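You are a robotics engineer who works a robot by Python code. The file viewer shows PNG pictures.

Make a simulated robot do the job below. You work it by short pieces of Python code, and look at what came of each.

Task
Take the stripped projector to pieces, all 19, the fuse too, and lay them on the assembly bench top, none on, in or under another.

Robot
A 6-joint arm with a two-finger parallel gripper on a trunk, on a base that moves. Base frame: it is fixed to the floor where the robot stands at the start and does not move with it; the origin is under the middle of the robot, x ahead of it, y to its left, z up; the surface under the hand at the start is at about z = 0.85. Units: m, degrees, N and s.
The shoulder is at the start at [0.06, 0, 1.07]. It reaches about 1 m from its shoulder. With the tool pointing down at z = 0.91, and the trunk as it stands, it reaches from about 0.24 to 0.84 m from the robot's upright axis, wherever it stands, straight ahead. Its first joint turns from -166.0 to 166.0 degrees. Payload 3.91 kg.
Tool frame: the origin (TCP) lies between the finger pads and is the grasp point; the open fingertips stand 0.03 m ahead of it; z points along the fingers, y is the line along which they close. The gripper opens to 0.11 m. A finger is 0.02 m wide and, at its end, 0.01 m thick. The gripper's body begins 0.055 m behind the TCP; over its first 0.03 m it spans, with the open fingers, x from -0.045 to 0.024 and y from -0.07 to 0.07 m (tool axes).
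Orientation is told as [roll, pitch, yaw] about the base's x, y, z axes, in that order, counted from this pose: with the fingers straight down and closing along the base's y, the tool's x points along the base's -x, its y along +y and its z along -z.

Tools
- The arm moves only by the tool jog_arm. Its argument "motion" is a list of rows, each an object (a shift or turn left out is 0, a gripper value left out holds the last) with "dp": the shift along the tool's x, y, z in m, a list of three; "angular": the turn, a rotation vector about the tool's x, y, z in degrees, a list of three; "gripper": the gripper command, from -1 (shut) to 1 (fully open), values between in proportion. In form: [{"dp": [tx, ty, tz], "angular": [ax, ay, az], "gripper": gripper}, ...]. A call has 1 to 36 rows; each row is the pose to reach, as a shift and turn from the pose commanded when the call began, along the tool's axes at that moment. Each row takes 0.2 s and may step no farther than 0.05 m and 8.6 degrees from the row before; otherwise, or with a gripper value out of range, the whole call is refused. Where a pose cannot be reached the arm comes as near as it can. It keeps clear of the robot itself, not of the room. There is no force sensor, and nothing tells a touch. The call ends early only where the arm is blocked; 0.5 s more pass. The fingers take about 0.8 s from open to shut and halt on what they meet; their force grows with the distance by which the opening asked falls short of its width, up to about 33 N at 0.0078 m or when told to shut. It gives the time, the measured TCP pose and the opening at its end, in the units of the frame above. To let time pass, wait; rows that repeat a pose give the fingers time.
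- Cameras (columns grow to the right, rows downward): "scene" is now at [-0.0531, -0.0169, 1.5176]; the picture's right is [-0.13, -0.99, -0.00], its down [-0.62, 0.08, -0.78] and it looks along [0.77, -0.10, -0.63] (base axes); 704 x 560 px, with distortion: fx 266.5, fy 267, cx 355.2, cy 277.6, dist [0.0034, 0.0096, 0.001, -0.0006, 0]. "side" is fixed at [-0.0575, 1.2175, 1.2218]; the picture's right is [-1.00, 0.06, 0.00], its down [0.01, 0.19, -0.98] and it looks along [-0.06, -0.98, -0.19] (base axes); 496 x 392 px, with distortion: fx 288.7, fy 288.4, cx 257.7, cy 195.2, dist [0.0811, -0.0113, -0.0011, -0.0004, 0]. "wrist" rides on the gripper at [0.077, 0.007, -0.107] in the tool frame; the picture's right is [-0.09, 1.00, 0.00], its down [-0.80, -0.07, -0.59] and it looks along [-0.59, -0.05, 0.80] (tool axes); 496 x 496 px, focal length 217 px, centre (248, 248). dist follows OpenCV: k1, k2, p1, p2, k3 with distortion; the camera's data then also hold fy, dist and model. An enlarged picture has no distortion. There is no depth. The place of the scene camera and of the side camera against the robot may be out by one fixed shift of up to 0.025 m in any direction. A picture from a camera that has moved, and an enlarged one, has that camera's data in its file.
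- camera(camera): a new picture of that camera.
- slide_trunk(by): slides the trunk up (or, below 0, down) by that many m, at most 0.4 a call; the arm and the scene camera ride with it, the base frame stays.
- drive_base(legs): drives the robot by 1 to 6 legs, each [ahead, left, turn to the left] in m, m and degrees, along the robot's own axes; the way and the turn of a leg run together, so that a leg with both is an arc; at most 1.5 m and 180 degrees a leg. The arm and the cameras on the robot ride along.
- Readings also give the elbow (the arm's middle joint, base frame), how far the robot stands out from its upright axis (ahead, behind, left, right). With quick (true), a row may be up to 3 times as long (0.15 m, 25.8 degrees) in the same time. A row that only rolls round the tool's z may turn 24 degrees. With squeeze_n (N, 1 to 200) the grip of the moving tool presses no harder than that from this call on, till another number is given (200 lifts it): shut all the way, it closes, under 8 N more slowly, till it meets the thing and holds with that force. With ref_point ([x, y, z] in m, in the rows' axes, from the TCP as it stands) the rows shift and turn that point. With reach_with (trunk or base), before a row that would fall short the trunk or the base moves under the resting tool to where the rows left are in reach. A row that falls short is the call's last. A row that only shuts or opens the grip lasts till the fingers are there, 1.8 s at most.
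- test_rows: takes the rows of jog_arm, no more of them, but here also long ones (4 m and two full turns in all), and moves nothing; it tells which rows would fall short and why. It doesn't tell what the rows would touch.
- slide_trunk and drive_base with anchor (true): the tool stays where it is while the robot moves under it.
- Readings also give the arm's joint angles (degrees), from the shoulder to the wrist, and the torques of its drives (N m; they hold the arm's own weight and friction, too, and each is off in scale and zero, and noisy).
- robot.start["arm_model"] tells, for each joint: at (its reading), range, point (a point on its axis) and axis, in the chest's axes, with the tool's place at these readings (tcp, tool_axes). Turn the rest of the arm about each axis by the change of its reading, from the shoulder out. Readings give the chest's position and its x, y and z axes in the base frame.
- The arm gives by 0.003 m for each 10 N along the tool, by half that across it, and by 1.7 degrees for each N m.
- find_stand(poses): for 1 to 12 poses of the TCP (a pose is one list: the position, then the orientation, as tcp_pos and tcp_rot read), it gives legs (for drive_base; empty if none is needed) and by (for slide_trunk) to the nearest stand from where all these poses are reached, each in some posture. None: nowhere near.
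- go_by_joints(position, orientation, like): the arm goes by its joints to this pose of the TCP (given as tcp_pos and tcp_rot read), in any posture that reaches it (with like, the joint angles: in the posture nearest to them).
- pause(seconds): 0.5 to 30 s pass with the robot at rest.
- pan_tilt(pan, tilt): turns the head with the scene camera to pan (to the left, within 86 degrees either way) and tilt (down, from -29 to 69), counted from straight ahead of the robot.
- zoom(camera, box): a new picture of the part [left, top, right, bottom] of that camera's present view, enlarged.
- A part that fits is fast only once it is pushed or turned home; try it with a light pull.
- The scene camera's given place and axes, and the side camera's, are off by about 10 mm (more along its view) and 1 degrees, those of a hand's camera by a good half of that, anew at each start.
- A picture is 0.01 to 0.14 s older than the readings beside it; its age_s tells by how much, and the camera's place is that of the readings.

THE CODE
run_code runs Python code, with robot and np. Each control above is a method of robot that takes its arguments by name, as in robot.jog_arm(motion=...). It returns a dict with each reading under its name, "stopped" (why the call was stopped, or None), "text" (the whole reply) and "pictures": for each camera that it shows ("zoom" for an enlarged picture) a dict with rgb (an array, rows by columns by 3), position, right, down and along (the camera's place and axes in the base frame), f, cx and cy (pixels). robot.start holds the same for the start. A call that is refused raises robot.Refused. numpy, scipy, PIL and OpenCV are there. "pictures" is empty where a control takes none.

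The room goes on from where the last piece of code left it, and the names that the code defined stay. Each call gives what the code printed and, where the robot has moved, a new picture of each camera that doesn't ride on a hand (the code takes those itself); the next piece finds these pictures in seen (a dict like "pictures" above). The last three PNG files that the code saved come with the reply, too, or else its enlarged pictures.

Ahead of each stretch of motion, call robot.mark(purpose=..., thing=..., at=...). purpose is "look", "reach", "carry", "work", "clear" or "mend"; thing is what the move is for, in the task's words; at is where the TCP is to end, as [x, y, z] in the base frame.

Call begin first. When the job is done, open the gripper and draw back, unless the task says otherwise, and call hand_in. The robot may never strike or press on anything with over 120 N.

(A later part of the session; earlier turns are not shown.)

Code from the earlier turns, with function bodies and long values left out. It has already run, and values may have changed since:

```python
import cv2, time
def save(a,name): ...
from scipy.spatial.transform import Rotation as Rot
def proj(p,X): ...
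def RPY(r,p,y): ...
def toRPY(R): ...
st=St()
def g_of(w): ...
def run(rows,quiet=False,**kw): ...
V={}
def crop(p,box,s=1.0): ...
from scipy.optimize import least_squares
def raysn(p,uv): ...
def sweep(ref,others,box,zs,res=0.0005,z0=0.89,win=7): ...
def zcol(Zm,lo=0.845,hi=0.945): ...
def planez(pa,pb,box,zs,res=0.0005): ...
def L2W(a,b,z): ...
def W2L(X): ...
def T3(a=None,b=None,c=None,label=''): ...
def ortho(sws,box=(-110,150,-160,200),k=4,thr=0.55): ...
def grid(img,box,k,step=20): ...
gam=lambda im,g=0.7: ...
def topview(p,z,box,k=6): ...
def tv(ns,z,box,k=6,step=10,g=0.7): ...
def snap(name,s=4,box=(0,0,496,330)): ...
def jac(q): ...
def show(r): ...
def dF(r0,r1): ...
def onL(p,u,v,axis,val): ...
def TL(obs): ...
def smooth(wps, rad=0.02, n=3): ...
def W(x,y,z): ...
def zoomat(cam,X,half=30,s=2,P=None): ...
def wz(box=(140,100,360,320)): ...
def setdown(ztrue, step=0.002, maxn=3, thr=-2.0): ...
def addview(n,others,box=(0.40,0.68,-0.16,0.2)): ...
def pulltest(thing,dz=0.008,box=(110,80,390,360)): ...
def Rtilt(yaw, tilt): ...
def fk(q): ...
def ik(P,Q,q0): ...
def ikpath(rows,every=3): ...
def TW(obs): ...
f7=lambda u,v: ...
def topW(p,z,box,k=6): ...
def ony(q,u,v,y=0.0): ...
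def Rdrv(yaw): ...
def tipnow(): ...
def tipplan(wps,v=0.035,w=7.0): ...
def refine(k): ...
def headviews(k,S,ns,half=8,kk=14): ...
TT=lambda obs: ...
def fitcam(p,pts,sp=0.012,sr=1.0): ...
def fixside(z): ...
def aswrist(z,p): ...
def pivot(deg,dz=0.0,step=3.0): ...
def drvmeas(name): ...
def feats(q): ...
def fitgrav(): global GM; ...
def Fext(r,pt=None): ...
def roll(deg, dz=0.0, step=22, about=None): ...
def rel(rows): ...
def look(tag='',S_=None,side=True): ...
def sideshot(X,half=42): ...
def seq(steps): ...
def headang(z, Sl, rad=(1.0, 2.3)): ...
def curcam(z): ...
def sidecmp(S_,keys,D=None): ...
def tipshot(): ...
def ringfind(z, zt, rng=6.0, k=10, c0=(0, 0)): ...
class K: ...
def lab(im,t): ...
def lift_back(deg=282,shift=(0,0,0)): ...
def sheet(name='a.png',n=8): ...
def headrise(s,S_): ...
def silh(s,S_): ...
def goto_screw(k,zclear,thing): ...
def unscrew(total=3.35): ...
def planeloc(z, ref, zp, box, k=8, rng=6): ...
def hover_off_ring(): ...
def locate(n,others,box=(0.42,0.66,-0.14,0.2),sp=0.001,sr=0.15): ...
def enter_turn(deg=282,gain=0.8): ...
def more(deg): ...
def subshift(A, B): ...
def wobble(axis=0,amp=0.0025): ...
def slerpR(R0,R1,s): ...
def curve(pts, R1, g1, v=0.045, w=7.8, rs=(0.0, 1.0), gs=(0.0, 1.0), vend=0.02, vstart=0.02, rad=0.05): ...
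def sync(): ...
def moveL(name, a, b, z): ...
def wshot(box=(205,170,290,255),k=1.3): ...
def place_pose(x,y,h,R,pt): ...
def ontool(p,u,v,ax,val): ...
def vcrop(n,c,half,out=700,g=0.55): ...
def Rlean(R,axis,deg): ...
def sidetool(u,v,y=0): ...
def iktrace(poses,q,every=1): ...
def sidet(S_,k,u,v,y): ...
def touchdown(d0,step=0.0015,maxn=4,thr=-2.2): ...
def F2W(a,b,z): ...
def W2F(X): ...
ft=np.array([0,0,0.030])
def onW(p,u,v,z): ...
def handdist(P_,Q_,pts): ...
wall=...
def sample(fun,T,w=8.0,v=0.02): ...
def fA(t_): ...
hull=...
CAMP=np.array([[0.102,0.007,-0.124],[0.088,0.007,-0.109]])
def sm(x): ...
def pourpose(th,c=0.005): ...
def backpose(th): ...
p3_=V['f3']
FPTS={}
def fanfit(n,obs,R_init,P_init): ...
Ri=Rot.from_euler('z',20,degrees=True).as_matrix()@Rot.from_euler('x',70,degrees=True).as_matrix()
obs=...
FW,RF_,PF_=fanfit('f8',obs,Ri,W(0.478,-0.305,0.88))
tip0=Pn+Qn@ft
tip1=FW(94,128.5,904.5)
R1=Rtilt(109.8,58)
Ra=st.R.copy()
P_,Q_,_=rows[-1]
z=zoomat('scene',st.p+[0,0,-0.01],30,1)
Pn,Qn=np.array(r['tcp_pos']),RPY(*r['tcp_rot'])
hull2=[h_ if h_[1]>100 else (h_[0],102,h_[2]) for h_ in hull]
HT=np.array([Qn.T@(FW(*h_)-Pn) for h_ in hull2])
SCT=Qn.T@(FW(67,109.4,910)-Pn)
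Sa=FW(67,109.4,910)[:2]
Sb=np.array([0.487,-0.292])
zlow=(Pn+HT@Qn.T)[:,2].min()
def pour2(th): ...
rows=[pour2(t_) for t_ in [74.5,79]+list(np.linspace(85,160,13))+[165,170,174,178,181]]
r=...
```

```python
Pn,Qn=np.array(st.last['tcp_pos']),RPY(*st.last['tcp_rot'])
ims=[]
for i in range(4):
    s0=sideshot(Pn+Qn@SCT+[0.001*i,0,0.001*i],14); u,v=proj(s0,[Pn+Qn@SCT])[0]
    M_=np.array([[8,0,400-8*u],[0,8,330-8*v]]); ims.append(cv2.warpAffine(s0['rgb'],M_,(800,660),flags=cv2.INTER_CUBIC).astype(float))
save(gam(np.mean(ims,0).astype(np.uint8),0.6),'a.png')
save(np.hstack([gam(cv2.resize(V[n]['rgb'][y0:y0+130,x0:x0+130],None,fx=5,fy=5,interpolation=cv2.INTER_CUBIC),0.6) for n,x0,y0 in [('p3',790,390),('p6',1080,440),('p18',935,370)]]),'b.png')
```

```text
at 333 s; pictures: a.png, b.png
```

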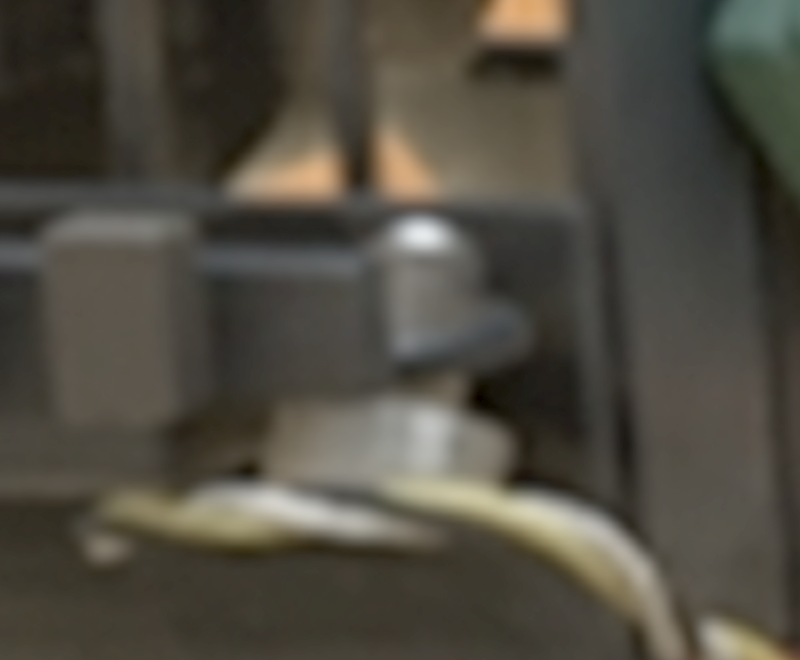

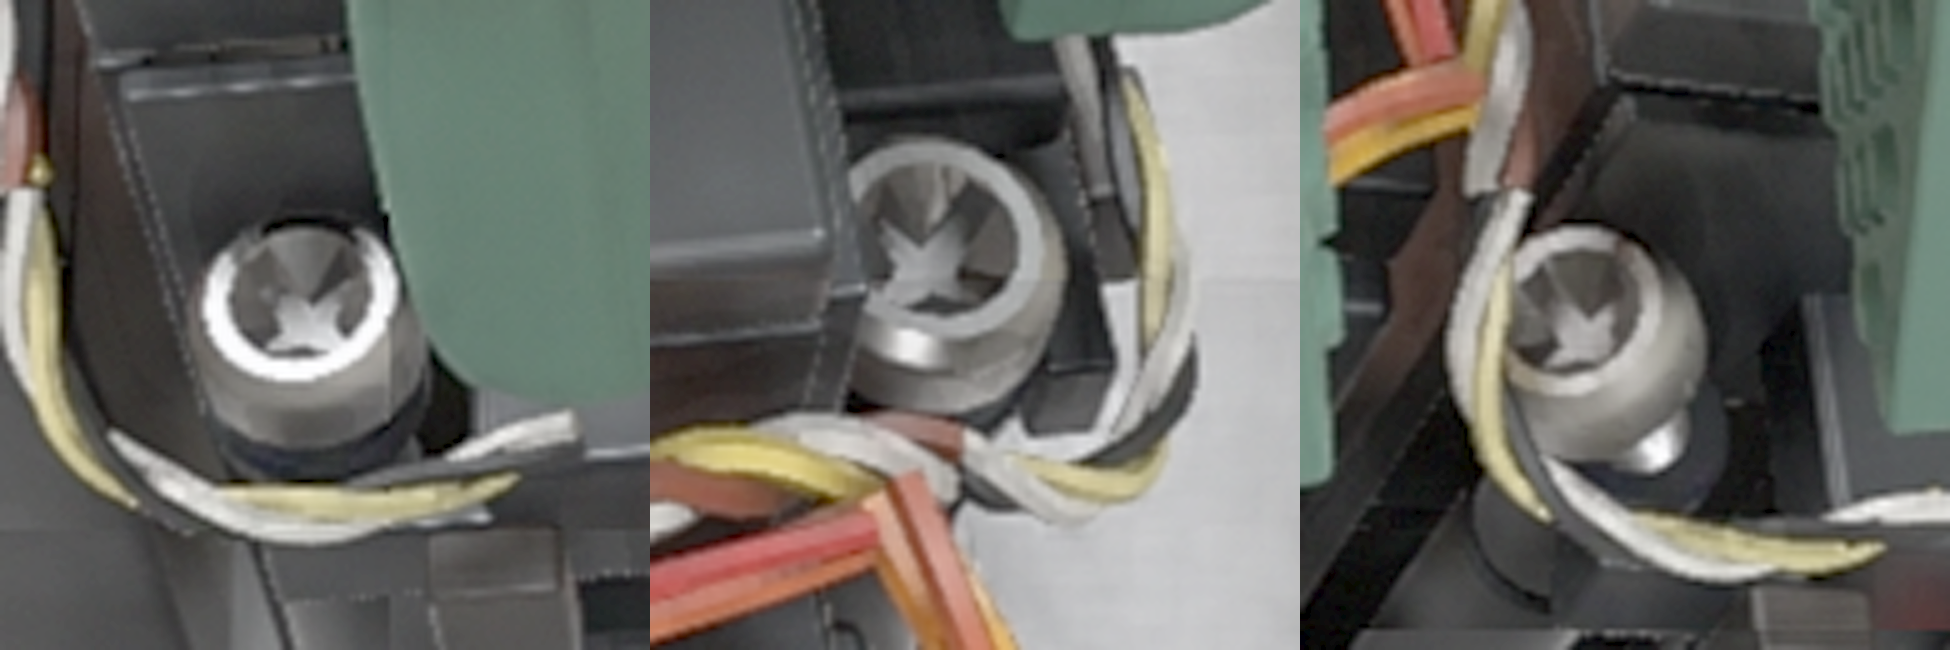

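```python
sync(); robot.mark(purpose='mend',thing='fan screw (front)',at=[float(x) for x in st.p-[0,0,0.007]])
ok=touchdown(0.005); print(ok,Fext(st.last))
Pn,Qn=np.array(st.last['tcp_pos']),RPY(*st.last['tcp_rot']); print(((Pn+HT@Qn.T)[:,2]*1000-850).round(1))
# fan frame as it now stands
Qg,Pg=V['f9']['tool'][1],V['f9']['tool'][0]
Rrel=Qg.T@RF_; Prel=Qg.T@(PF_-Pg); RF2=Qn@Rrel; PF2=Pn+Qn@Prel
def FW2(a,b,z): return PF2+RF2@((np.array([a,b,z])-[94,135,897.])/1000)
print(RF2.round(3),PF2)
if ok:
    r=run([(st.p+[0,0,0.001],st.R,g_of(0.080))])
    tip0=st.p+st.R@ft; tip1=FW2(94,140,900); R1=Rtilt(np.degrees(np.arctan2(RF2[1,0],RF2[0,0]))+90,0); Ra=st.R.copy(); print(toRPY(R1))
    rows=sample(lambda s:(tip0+(tip1-tip0)*s-slerpR(Ra,R1,s)@ft,slerpR(Ra,R1,s),st.g),1,7.8,0.02)
    robot.mark(purpose='reach',thing='exhaust fan',at=[float(x) for x in rows[-1][0]])
    r=run(rows); print(Fext(r))
snap('f11'); save(gam(crop(V['f11'],[300,0,1700,900],1.0)['rgb'],0.7),'a.png')
s0=sideshot(W(0.50,-0.30,0.875),14); save(cv2.resize(gam(s0['rgb'],0.55),None,fx=2,fy=2,interpolation=cv2.INTER_CUBIC),'b.png')
```

```text
read z 0.8940 F [-0.3  0.3 -1.5] [-0.4, -50.2, 78.3] 0.0677
  read z 0.8939 F [-1.3 -0.6 -7.1] [-0.4, -50.4, 78.4] 0.0676
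True (array([-2.8, -0.8, -6.7]), -0.11)
[67.2 67.3 66.6 66.7 33.4 33.4 27.4 17.4 13.4  9.3  2.2  2.2 -0.9 -0.9
 -1.2  2.8  2.6]
[[ 0.98  -0.201  0.005]
 [-0.201 -0.98   0.014]
 [ 0.002 -0.015 -1.   ]] [ 0.5072 -0.3226  0.8832]
t 334.8 L [ -50.3 -336.8  896.3] pos [0.5042, -0.3405, 0.8963] rot [-0.4, -50.5, 78.2] w 0.0803 stop None 
  err mm [0.1 1.  1.6] J [45.8, 66.4, 0.0, 53.8, 39.9, 92.7, -134.3] T [0.08, -28.74, 0.75, -6.2, -0.05, 0.58, 0.14]
[ 0.      0.     78.4115]
t 336.8 L [ -46.3 -322.6  911.1] pos [0.5059, -0.3258, 0.9111] rot [-0.1, -0.3, 78.0] w 0.0803 stop None 
  err mm [-0.3  1.6  1. ] J [29.5, 50.2, 0.0, 78.7, 0.4, 50.9, -107.8] T [0.86, -23.24, 0.74, -6.54, -0.85, -0.02, 0.05]
(array([-0.7, -0.1,  1.2]), -0.01)
at 337 s; pictures: scene, side, a.png, b.png
```

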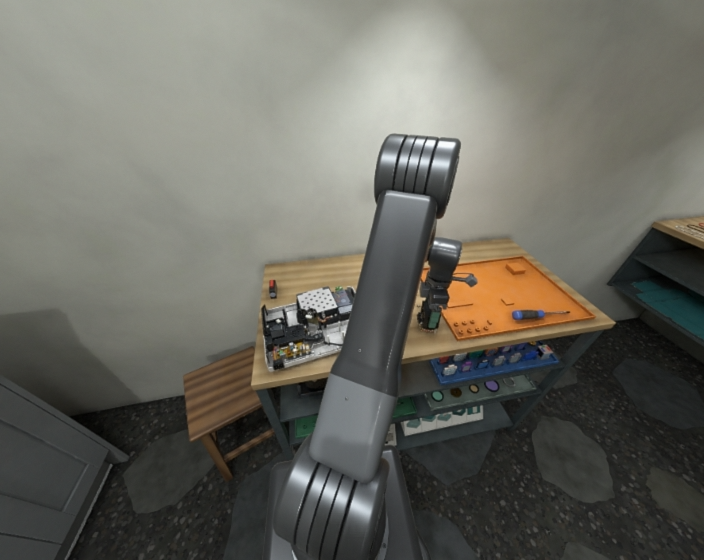

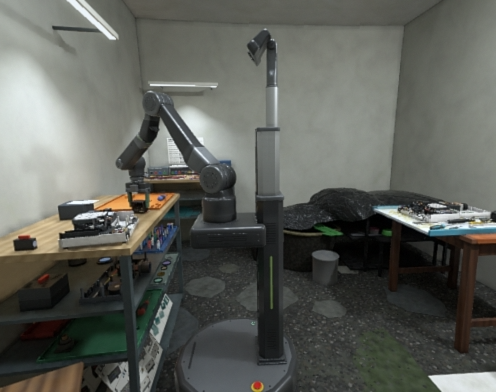

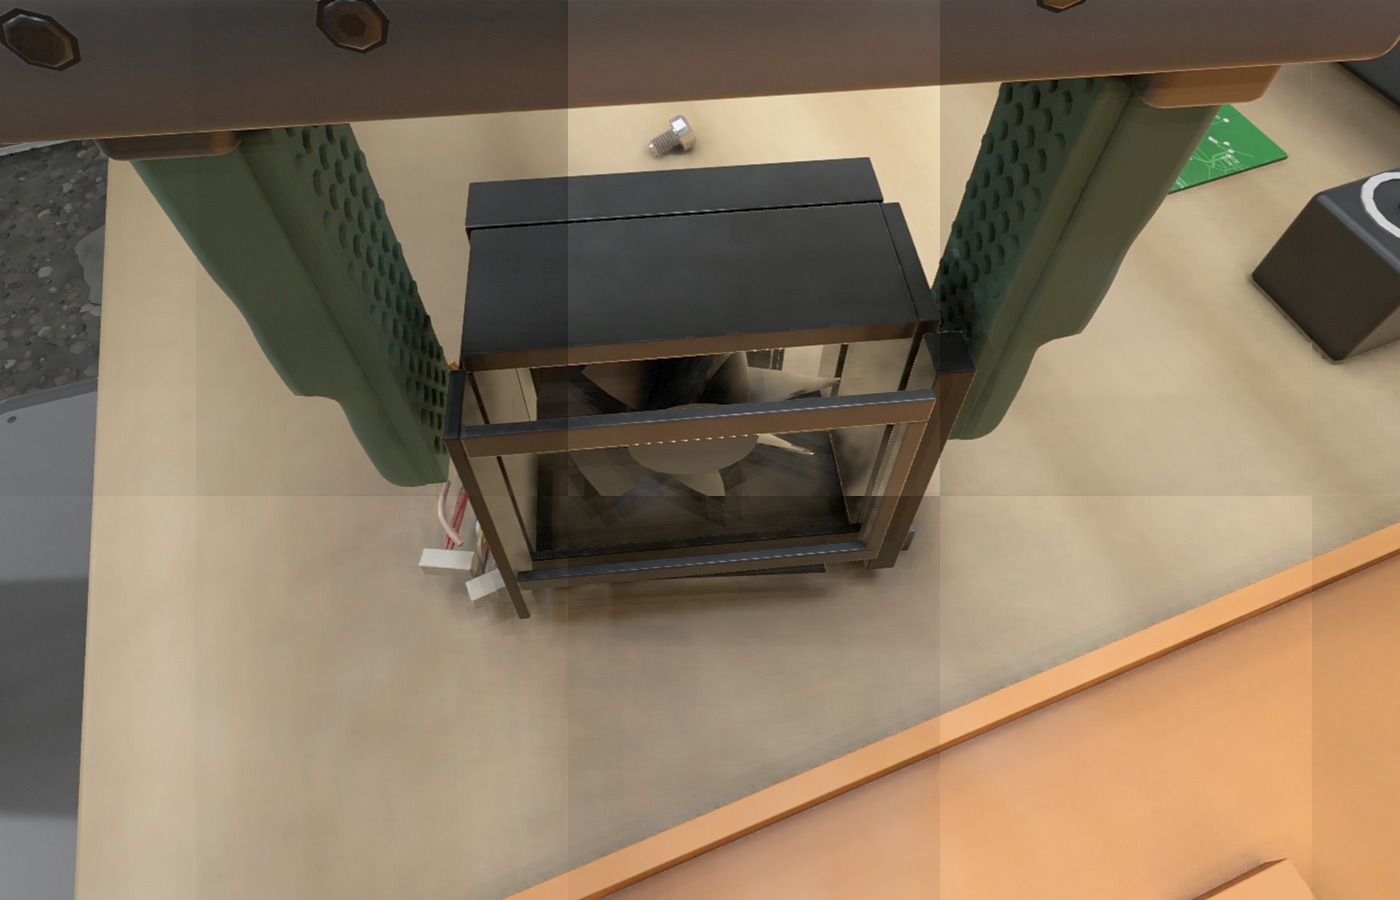

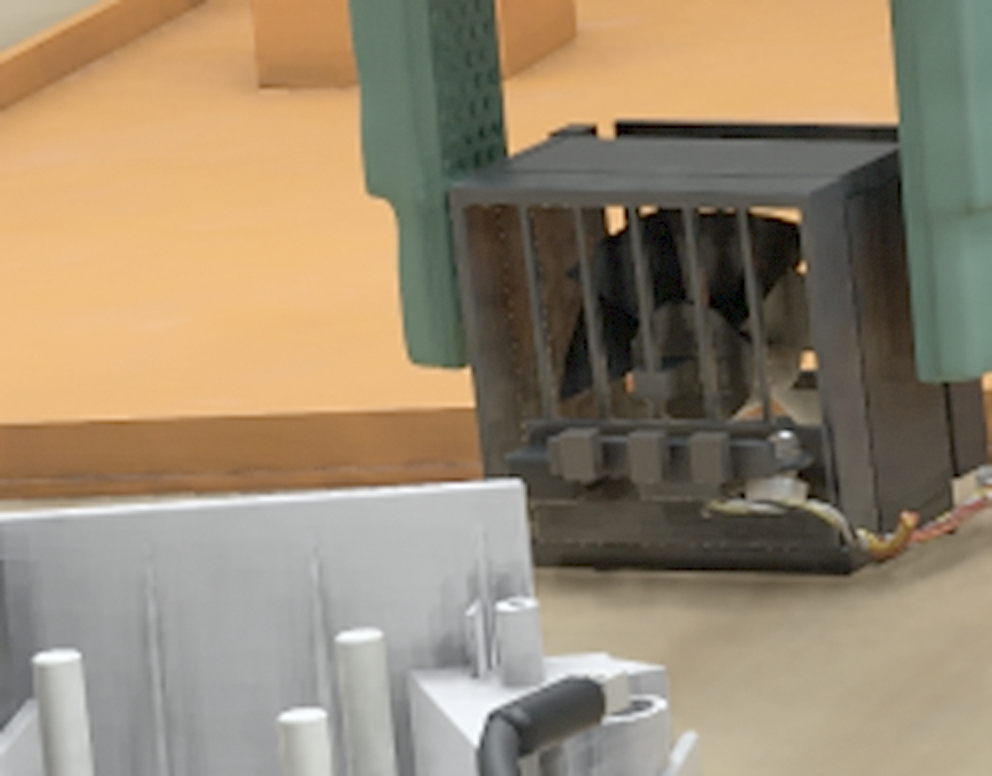

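```python
r=run([(st.p,st.R,-1)]); print(Fext(r))
Pn,Qn=np.array(r['tcp_pos']),RPY(*r['tcp_rot'])
HT=np.array([Qn.T@(FW2(*h_)-Pn) for h_ in hull2]); SCT=Qn.T@(FW2(67,109.4,915)-Pn); Sa=FW2(67,109.4,915)[:2]; zlow=(Pn+HT@Qn.T)[:,2].min()
def pour3(t_):
    Q_=Rtilt(78.2,-t_); c=min(1,t_/5)*0.005
    return np.r_[Sa+np.array([0.002,0.008])*min(1,t_/30)-(Q_@SCT)[:2],zlow+c-(HT@Q_.T)[:,2].min()],Q_,-1
def bshot():
    Pn_,Qn_=np.array(st.last['tcp_pos']),RPY(*st.last['tcp_rot']); s0=sideshot(Pn_+Qn_@SCT,14); return cv2.resize(gam(s0['rgb'],0.55),None,fx=1.8,fy=1.8,interpolation=cv2.INTER_CUBIC)
if r['grip_width']>0.06:
    st.p=Pn-[0,0,0.001]; st.R=Qn
    rows=[pour3(t_) for t_ in (2,7,14,21,28,33)]
    robot.mark(purpose='work',thing='fan screw (front)',at=[float(x) for x in rows[-1][0]])
    r=run(rows); print(Fext(r)); save(bshot(),'b.png')
```

```text
t 337.9 L [ -46.1 -323.   911.1] pos [0.5061, -0.3262, 0.9111] rot [0.0, -0.5, 78.4] w 0.0653 stop None 
  err mm [-0.1  1.2  1. ] J [29.6, 50.3, 0.0, 78.5, 0.5, 51.2, -108.3] T [1.16, -23.31, 0.54, -5.77, -0.95, -0.05, 0.13]
(array([-1.1, -0.7,  0.3]), 0.06)
t 339.6 L [ -49.9 -331.7  915.3] pos [0.5038, -0.3354, 0.9153] rot [-0.2, -32.6, 78.2] w 0.0653 stop None 
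  err mm [-0.1  2.3 -0.2] J [41.2, 57.8, 0.0, 62.5, 28.8, 78.5, -130.1] T [0.62, -26.21, 0.22, -6.65, -0.42, 0.33, 0.11]
(array([-1.2, -0.6,  0.8]), 0.05)
at 340 s; pictures: scene, side, b.png
```

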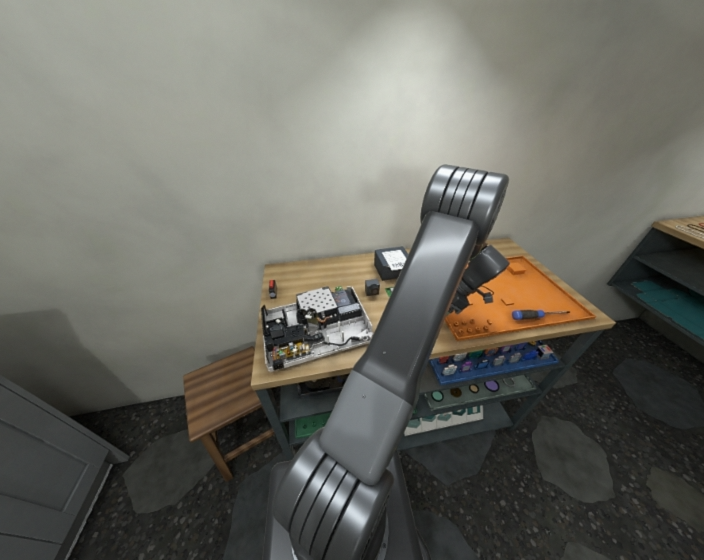

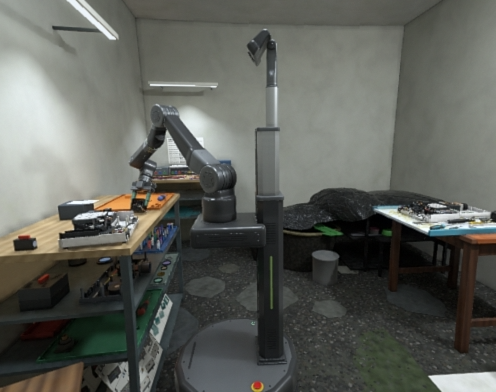

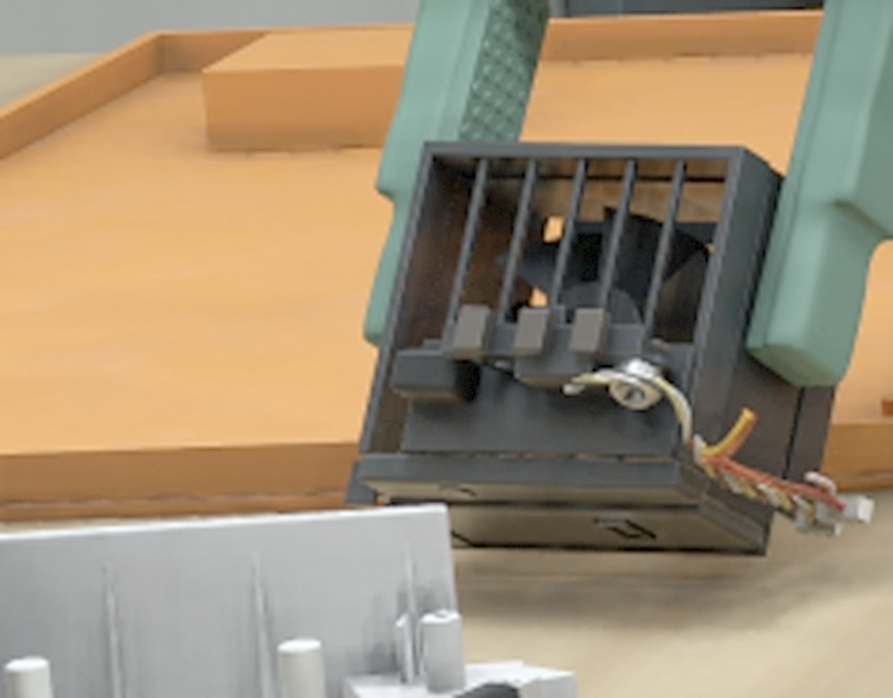

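```python
rows=[pour3(t_) for t_ in (39,45,51,55,57)]
print([round((P_+Q_@CAMP[0])[2]*1000-850) for P_,Q_,_ in rows],[round((P_+Q_@SCT)[2]*1000-850) for P_,Q_,_ in rows])
r=run(rows); print(Fext(r)); save(bshot(),'b.png')
```

```text
[96, 77, 57, 44, 37] [47, 50, 53, 54, 55]
t 340.9 L [ -52.4 -340.2  905.6] pos [0.5027, -0.3442, 0.9056] rot [0.2, -56.9, 78.1] w 0.0653 stop None 
  err mm [-0.2 -1.7  0.4] J [47.3, 68.2, 0.0, 50.5, 43.6, 99.4, -133.7] T [0.93, -28.6, 0.76, -6.87, 0.08, 0.7, 0.22]
(array([-1. , -0.6,  1.1]), 0.15)
at 341 s; pictures: scene, side, b.png
```

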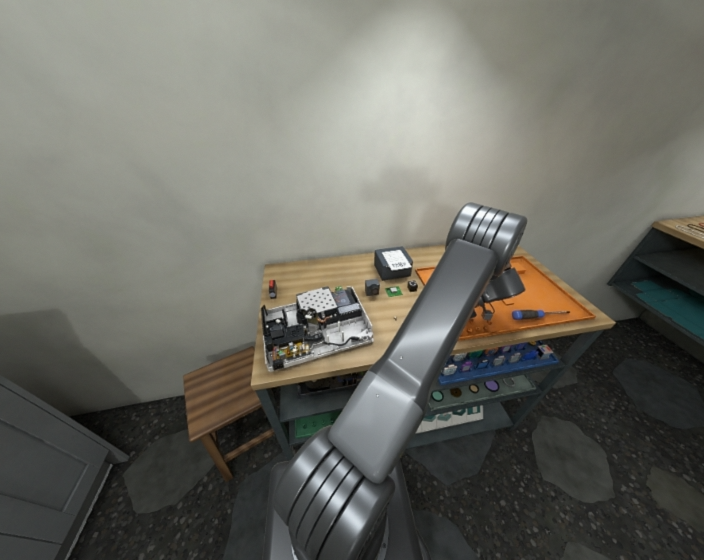

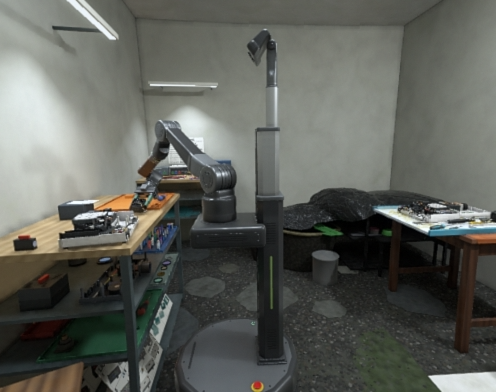

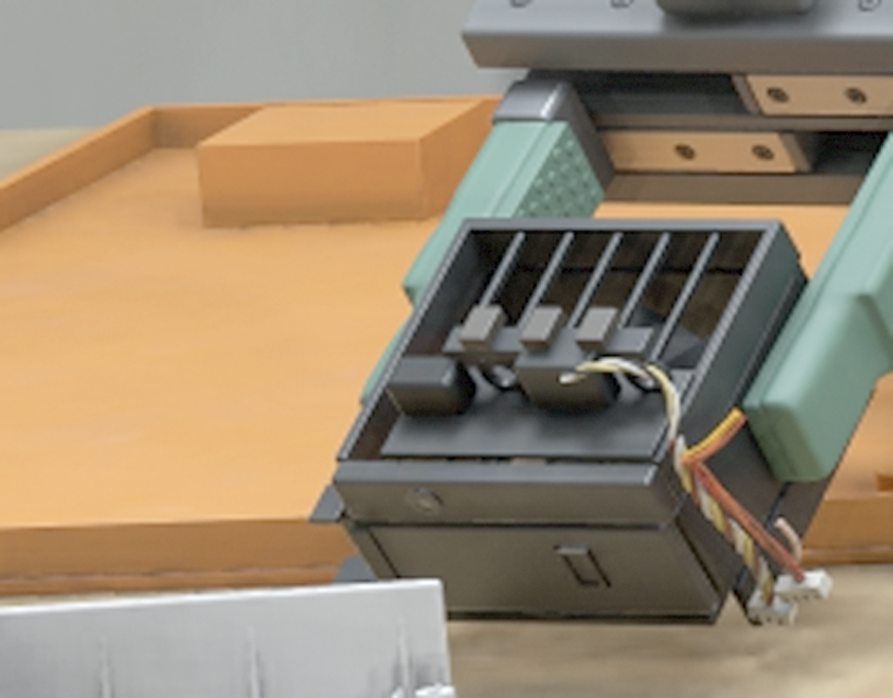

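```python
z=zoomat('scene',W(0.50,-0.24,0.85),50,1); save(gam(z['rgb']),'a.png')
s0=sideshot(W(0.46,-0.26,0.86),26); save(cv2.resize(gam(s0['rgb'],0.7),None,fx=2,fy=2,interpolation=cv2.INTER_CUBIC),'b.png')
snap('f12'); save(gam(V['f12']['rgb'][:900],0.7),'c.png')
```

```text
at 341 s; pictures: a.png, b.png, c.png
```

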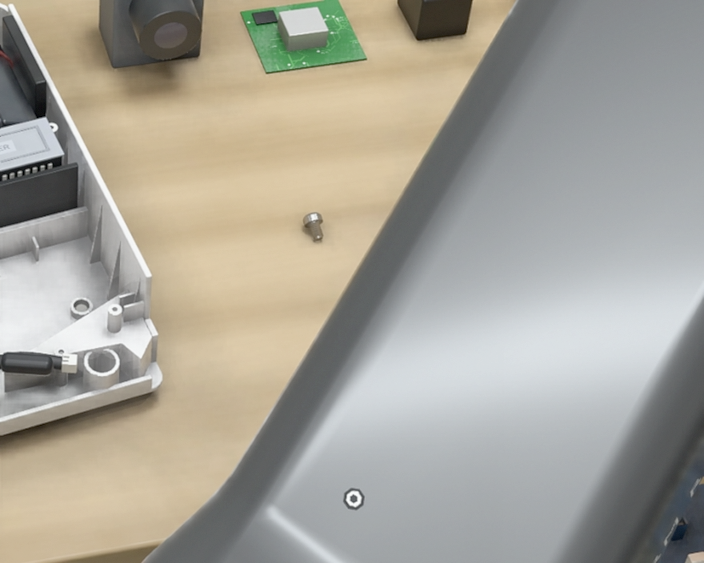

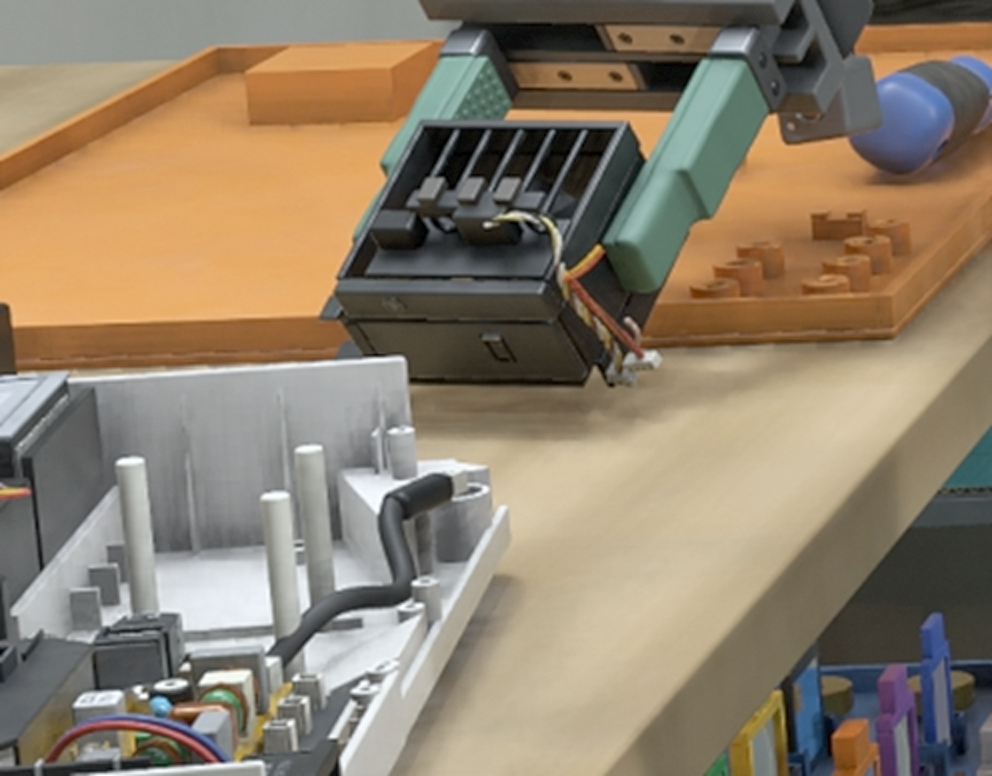

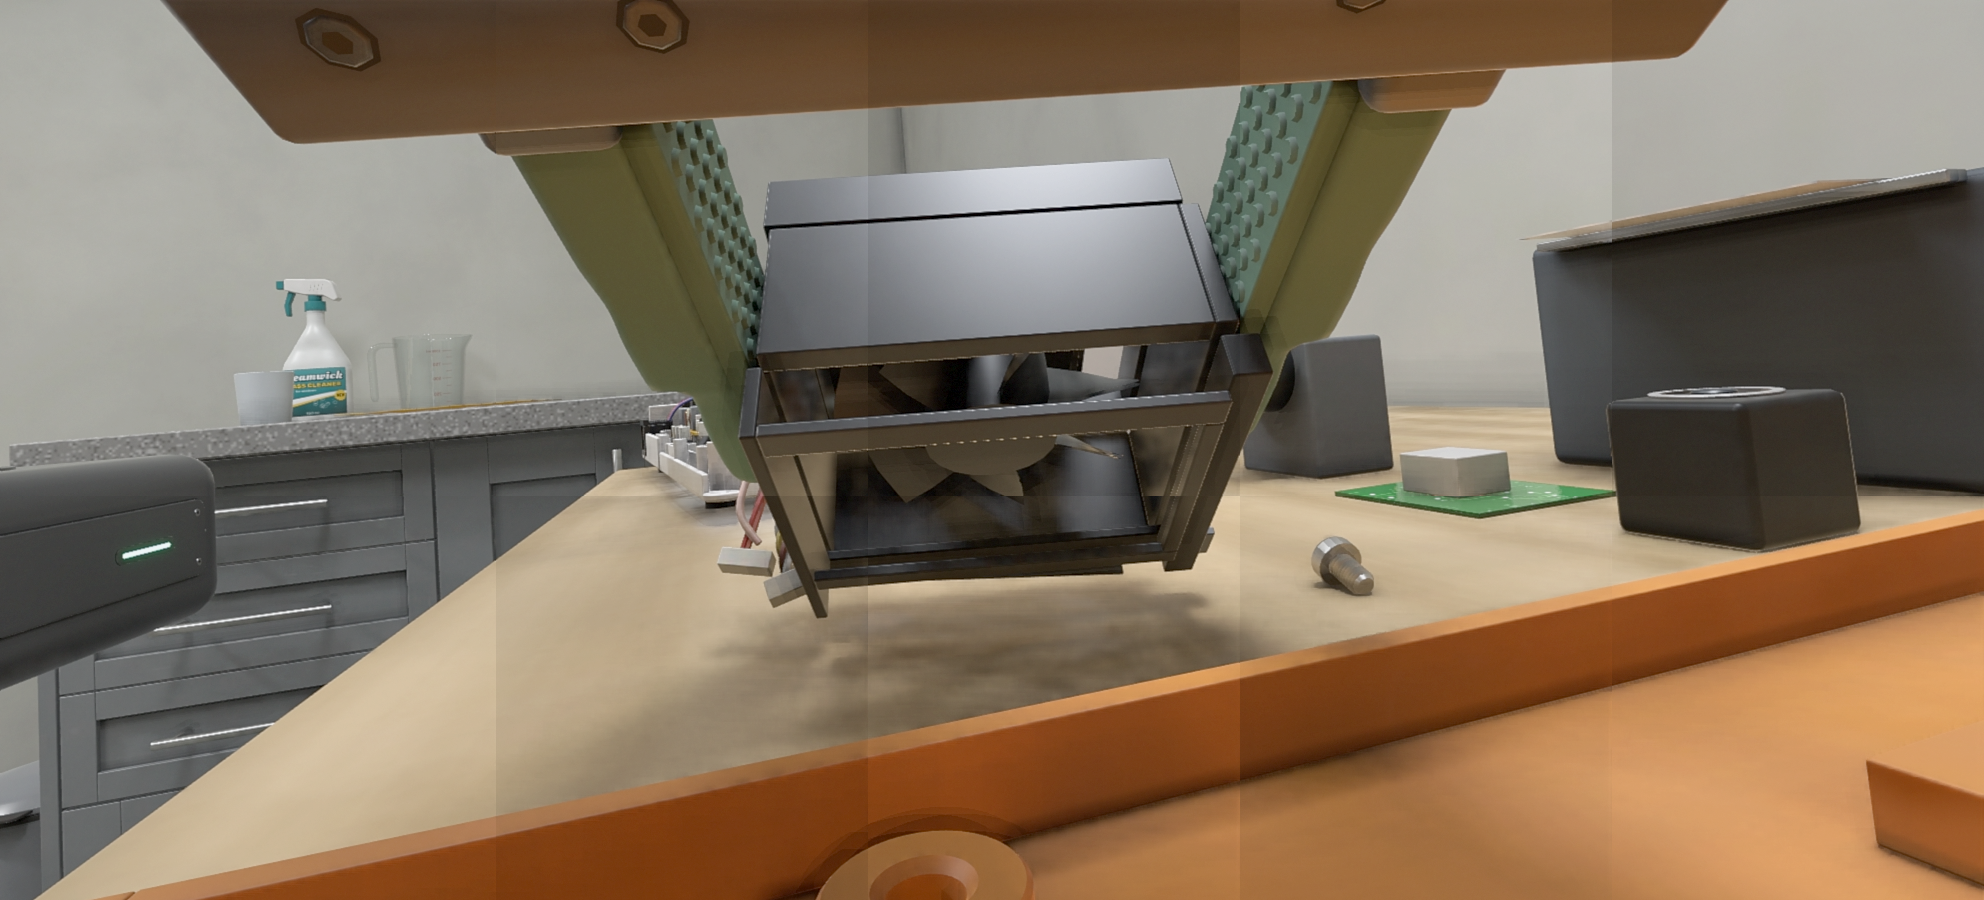

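```python
robot.mark(purpose='carry',thing='exhaust fan',at=[0.715,0.105,0.911])
Ru=Rtilt(82,0)
rows=curve([st.p+[0.003,0.005,0.05],W(0.535,-0.27,0.995)],Ru,-1,rs=(0.05,1.0),vstart=0.012,vend=0.02,v=0.03)
print(len(rows)); r=run(rows)
snap('f13'); save(gam(V['f13']['rgb'],0.7),'c.png')
z=zoomat('scene',W(0.50,-0.28,0.85),50,1); save(gam(z['rgb']),'a.png')
```

```text
8
t 343.2 L [  -8.8 -271.3  996.5] pos [0.5347, -0.2692, 0.9965] rot [-0.2, 0.5, 82.0] w 0.0653 stop None 
  err mm [-0.3  0.8  1.5] J [22.4, 42.0, 0.0, 77.6, -0.5, 60.0, -104.2] T [1.33, -21.52, 0.43, -7.29, -0.89, 0.06, 0.02]
at 343 s; pictures: scene, side, c.png, a.png
```

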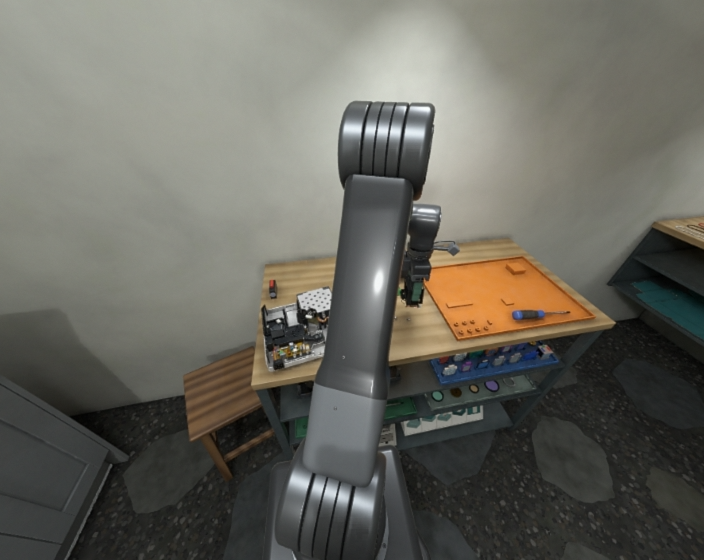

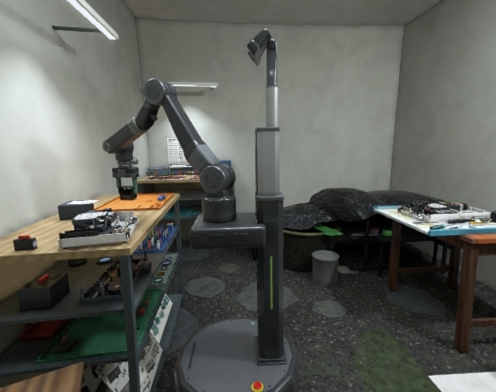

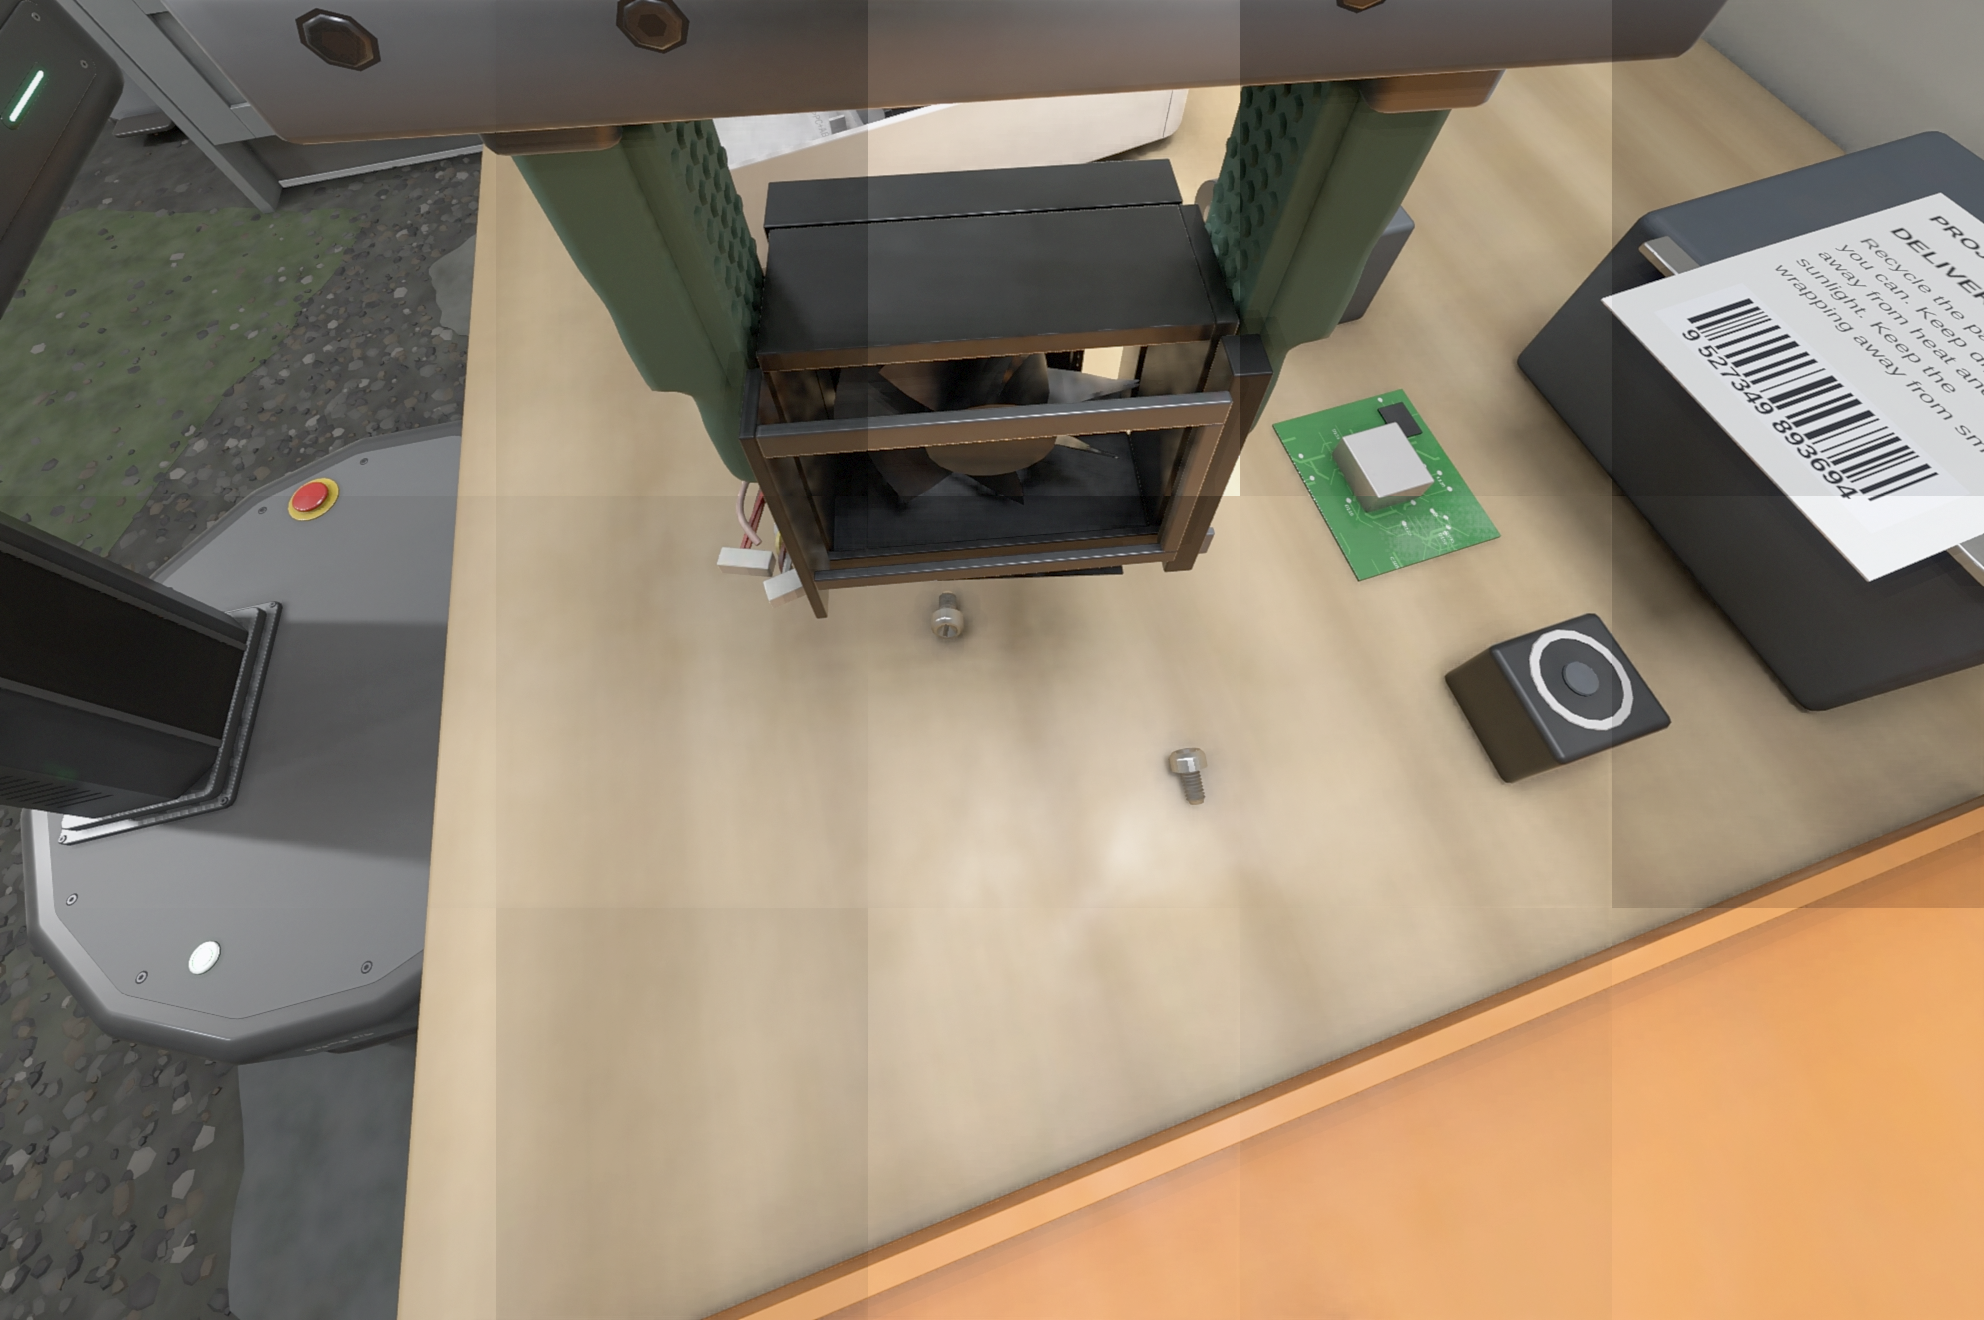

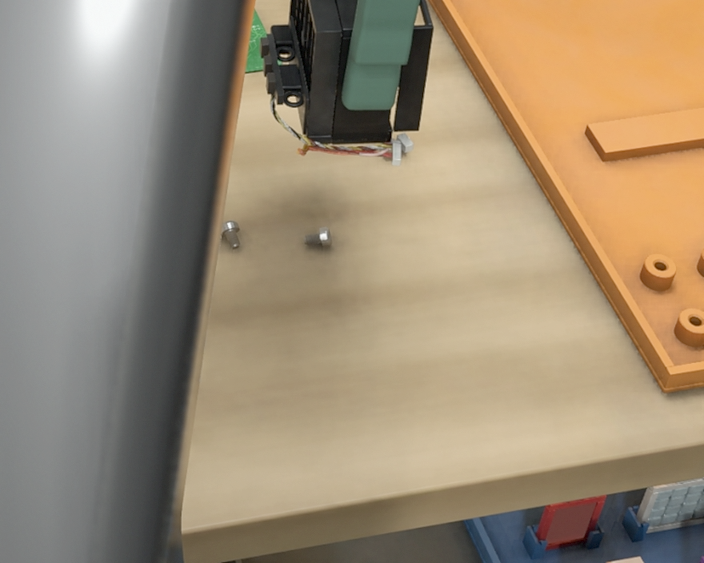

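```python
p=V['f13']; LAID=dict(scr_cover=W(0.533,-0.238,0.853),scr_fanB=onW(p,947,618,0.853),scr_fanA=onW(p,1189,772,0.853)); print(LAID)
sync(); Ru=Rtilt(90,0); hov=W(0.712,0.100,0.920)
rows=curve([W(0.66,-0.12,1.02),W(hov[0],hov[1],1.0),hov],Ru,-1,rs=(0.0,0.7),vstart=0.02,vend=0.008,v=0.045)
print(len(rows)); r=run(rows); print(Fext(r))
snap('f14'); save(gam(V['f14']['rgb'],0.7),'c.png')
s0=sideshot(W(0.70,0.1,0.88),30); save(cv2.resize(gam(s0['rgb'],0.7),None,fx=2,fy=2,interpolation=cv2.INTER_CUBIC),'b.png')
```

```text
{'scr_cover': array([ 0.533, -0.238,  0.853]), 'scr_fanB': array([ 0.5235, -0.266 ,  0.853 ]), 'scr_fanA': array([ 0.5751, -0.3179,  0.853 ])}
13
t 346.9 L [224.5  62.3 921.1] pos [0.7116, 0.0974, 0.9211] rot [0.3, -0.3, 89.8] w 0.0653 stop None 
  err mm [-0.4 -2.6  1.1] J [-14.0, 60.5, 0.0, 54.5, 0.4, 65.0, -75.9] T [0.96, -28.86, 0.17, -7.67, -0.93, -0.13, 0.05]
(array([ 0.1, -0.4,  1.3]), -0.02)
at 347 s; pictures: scene, side, c.png, b.png
```

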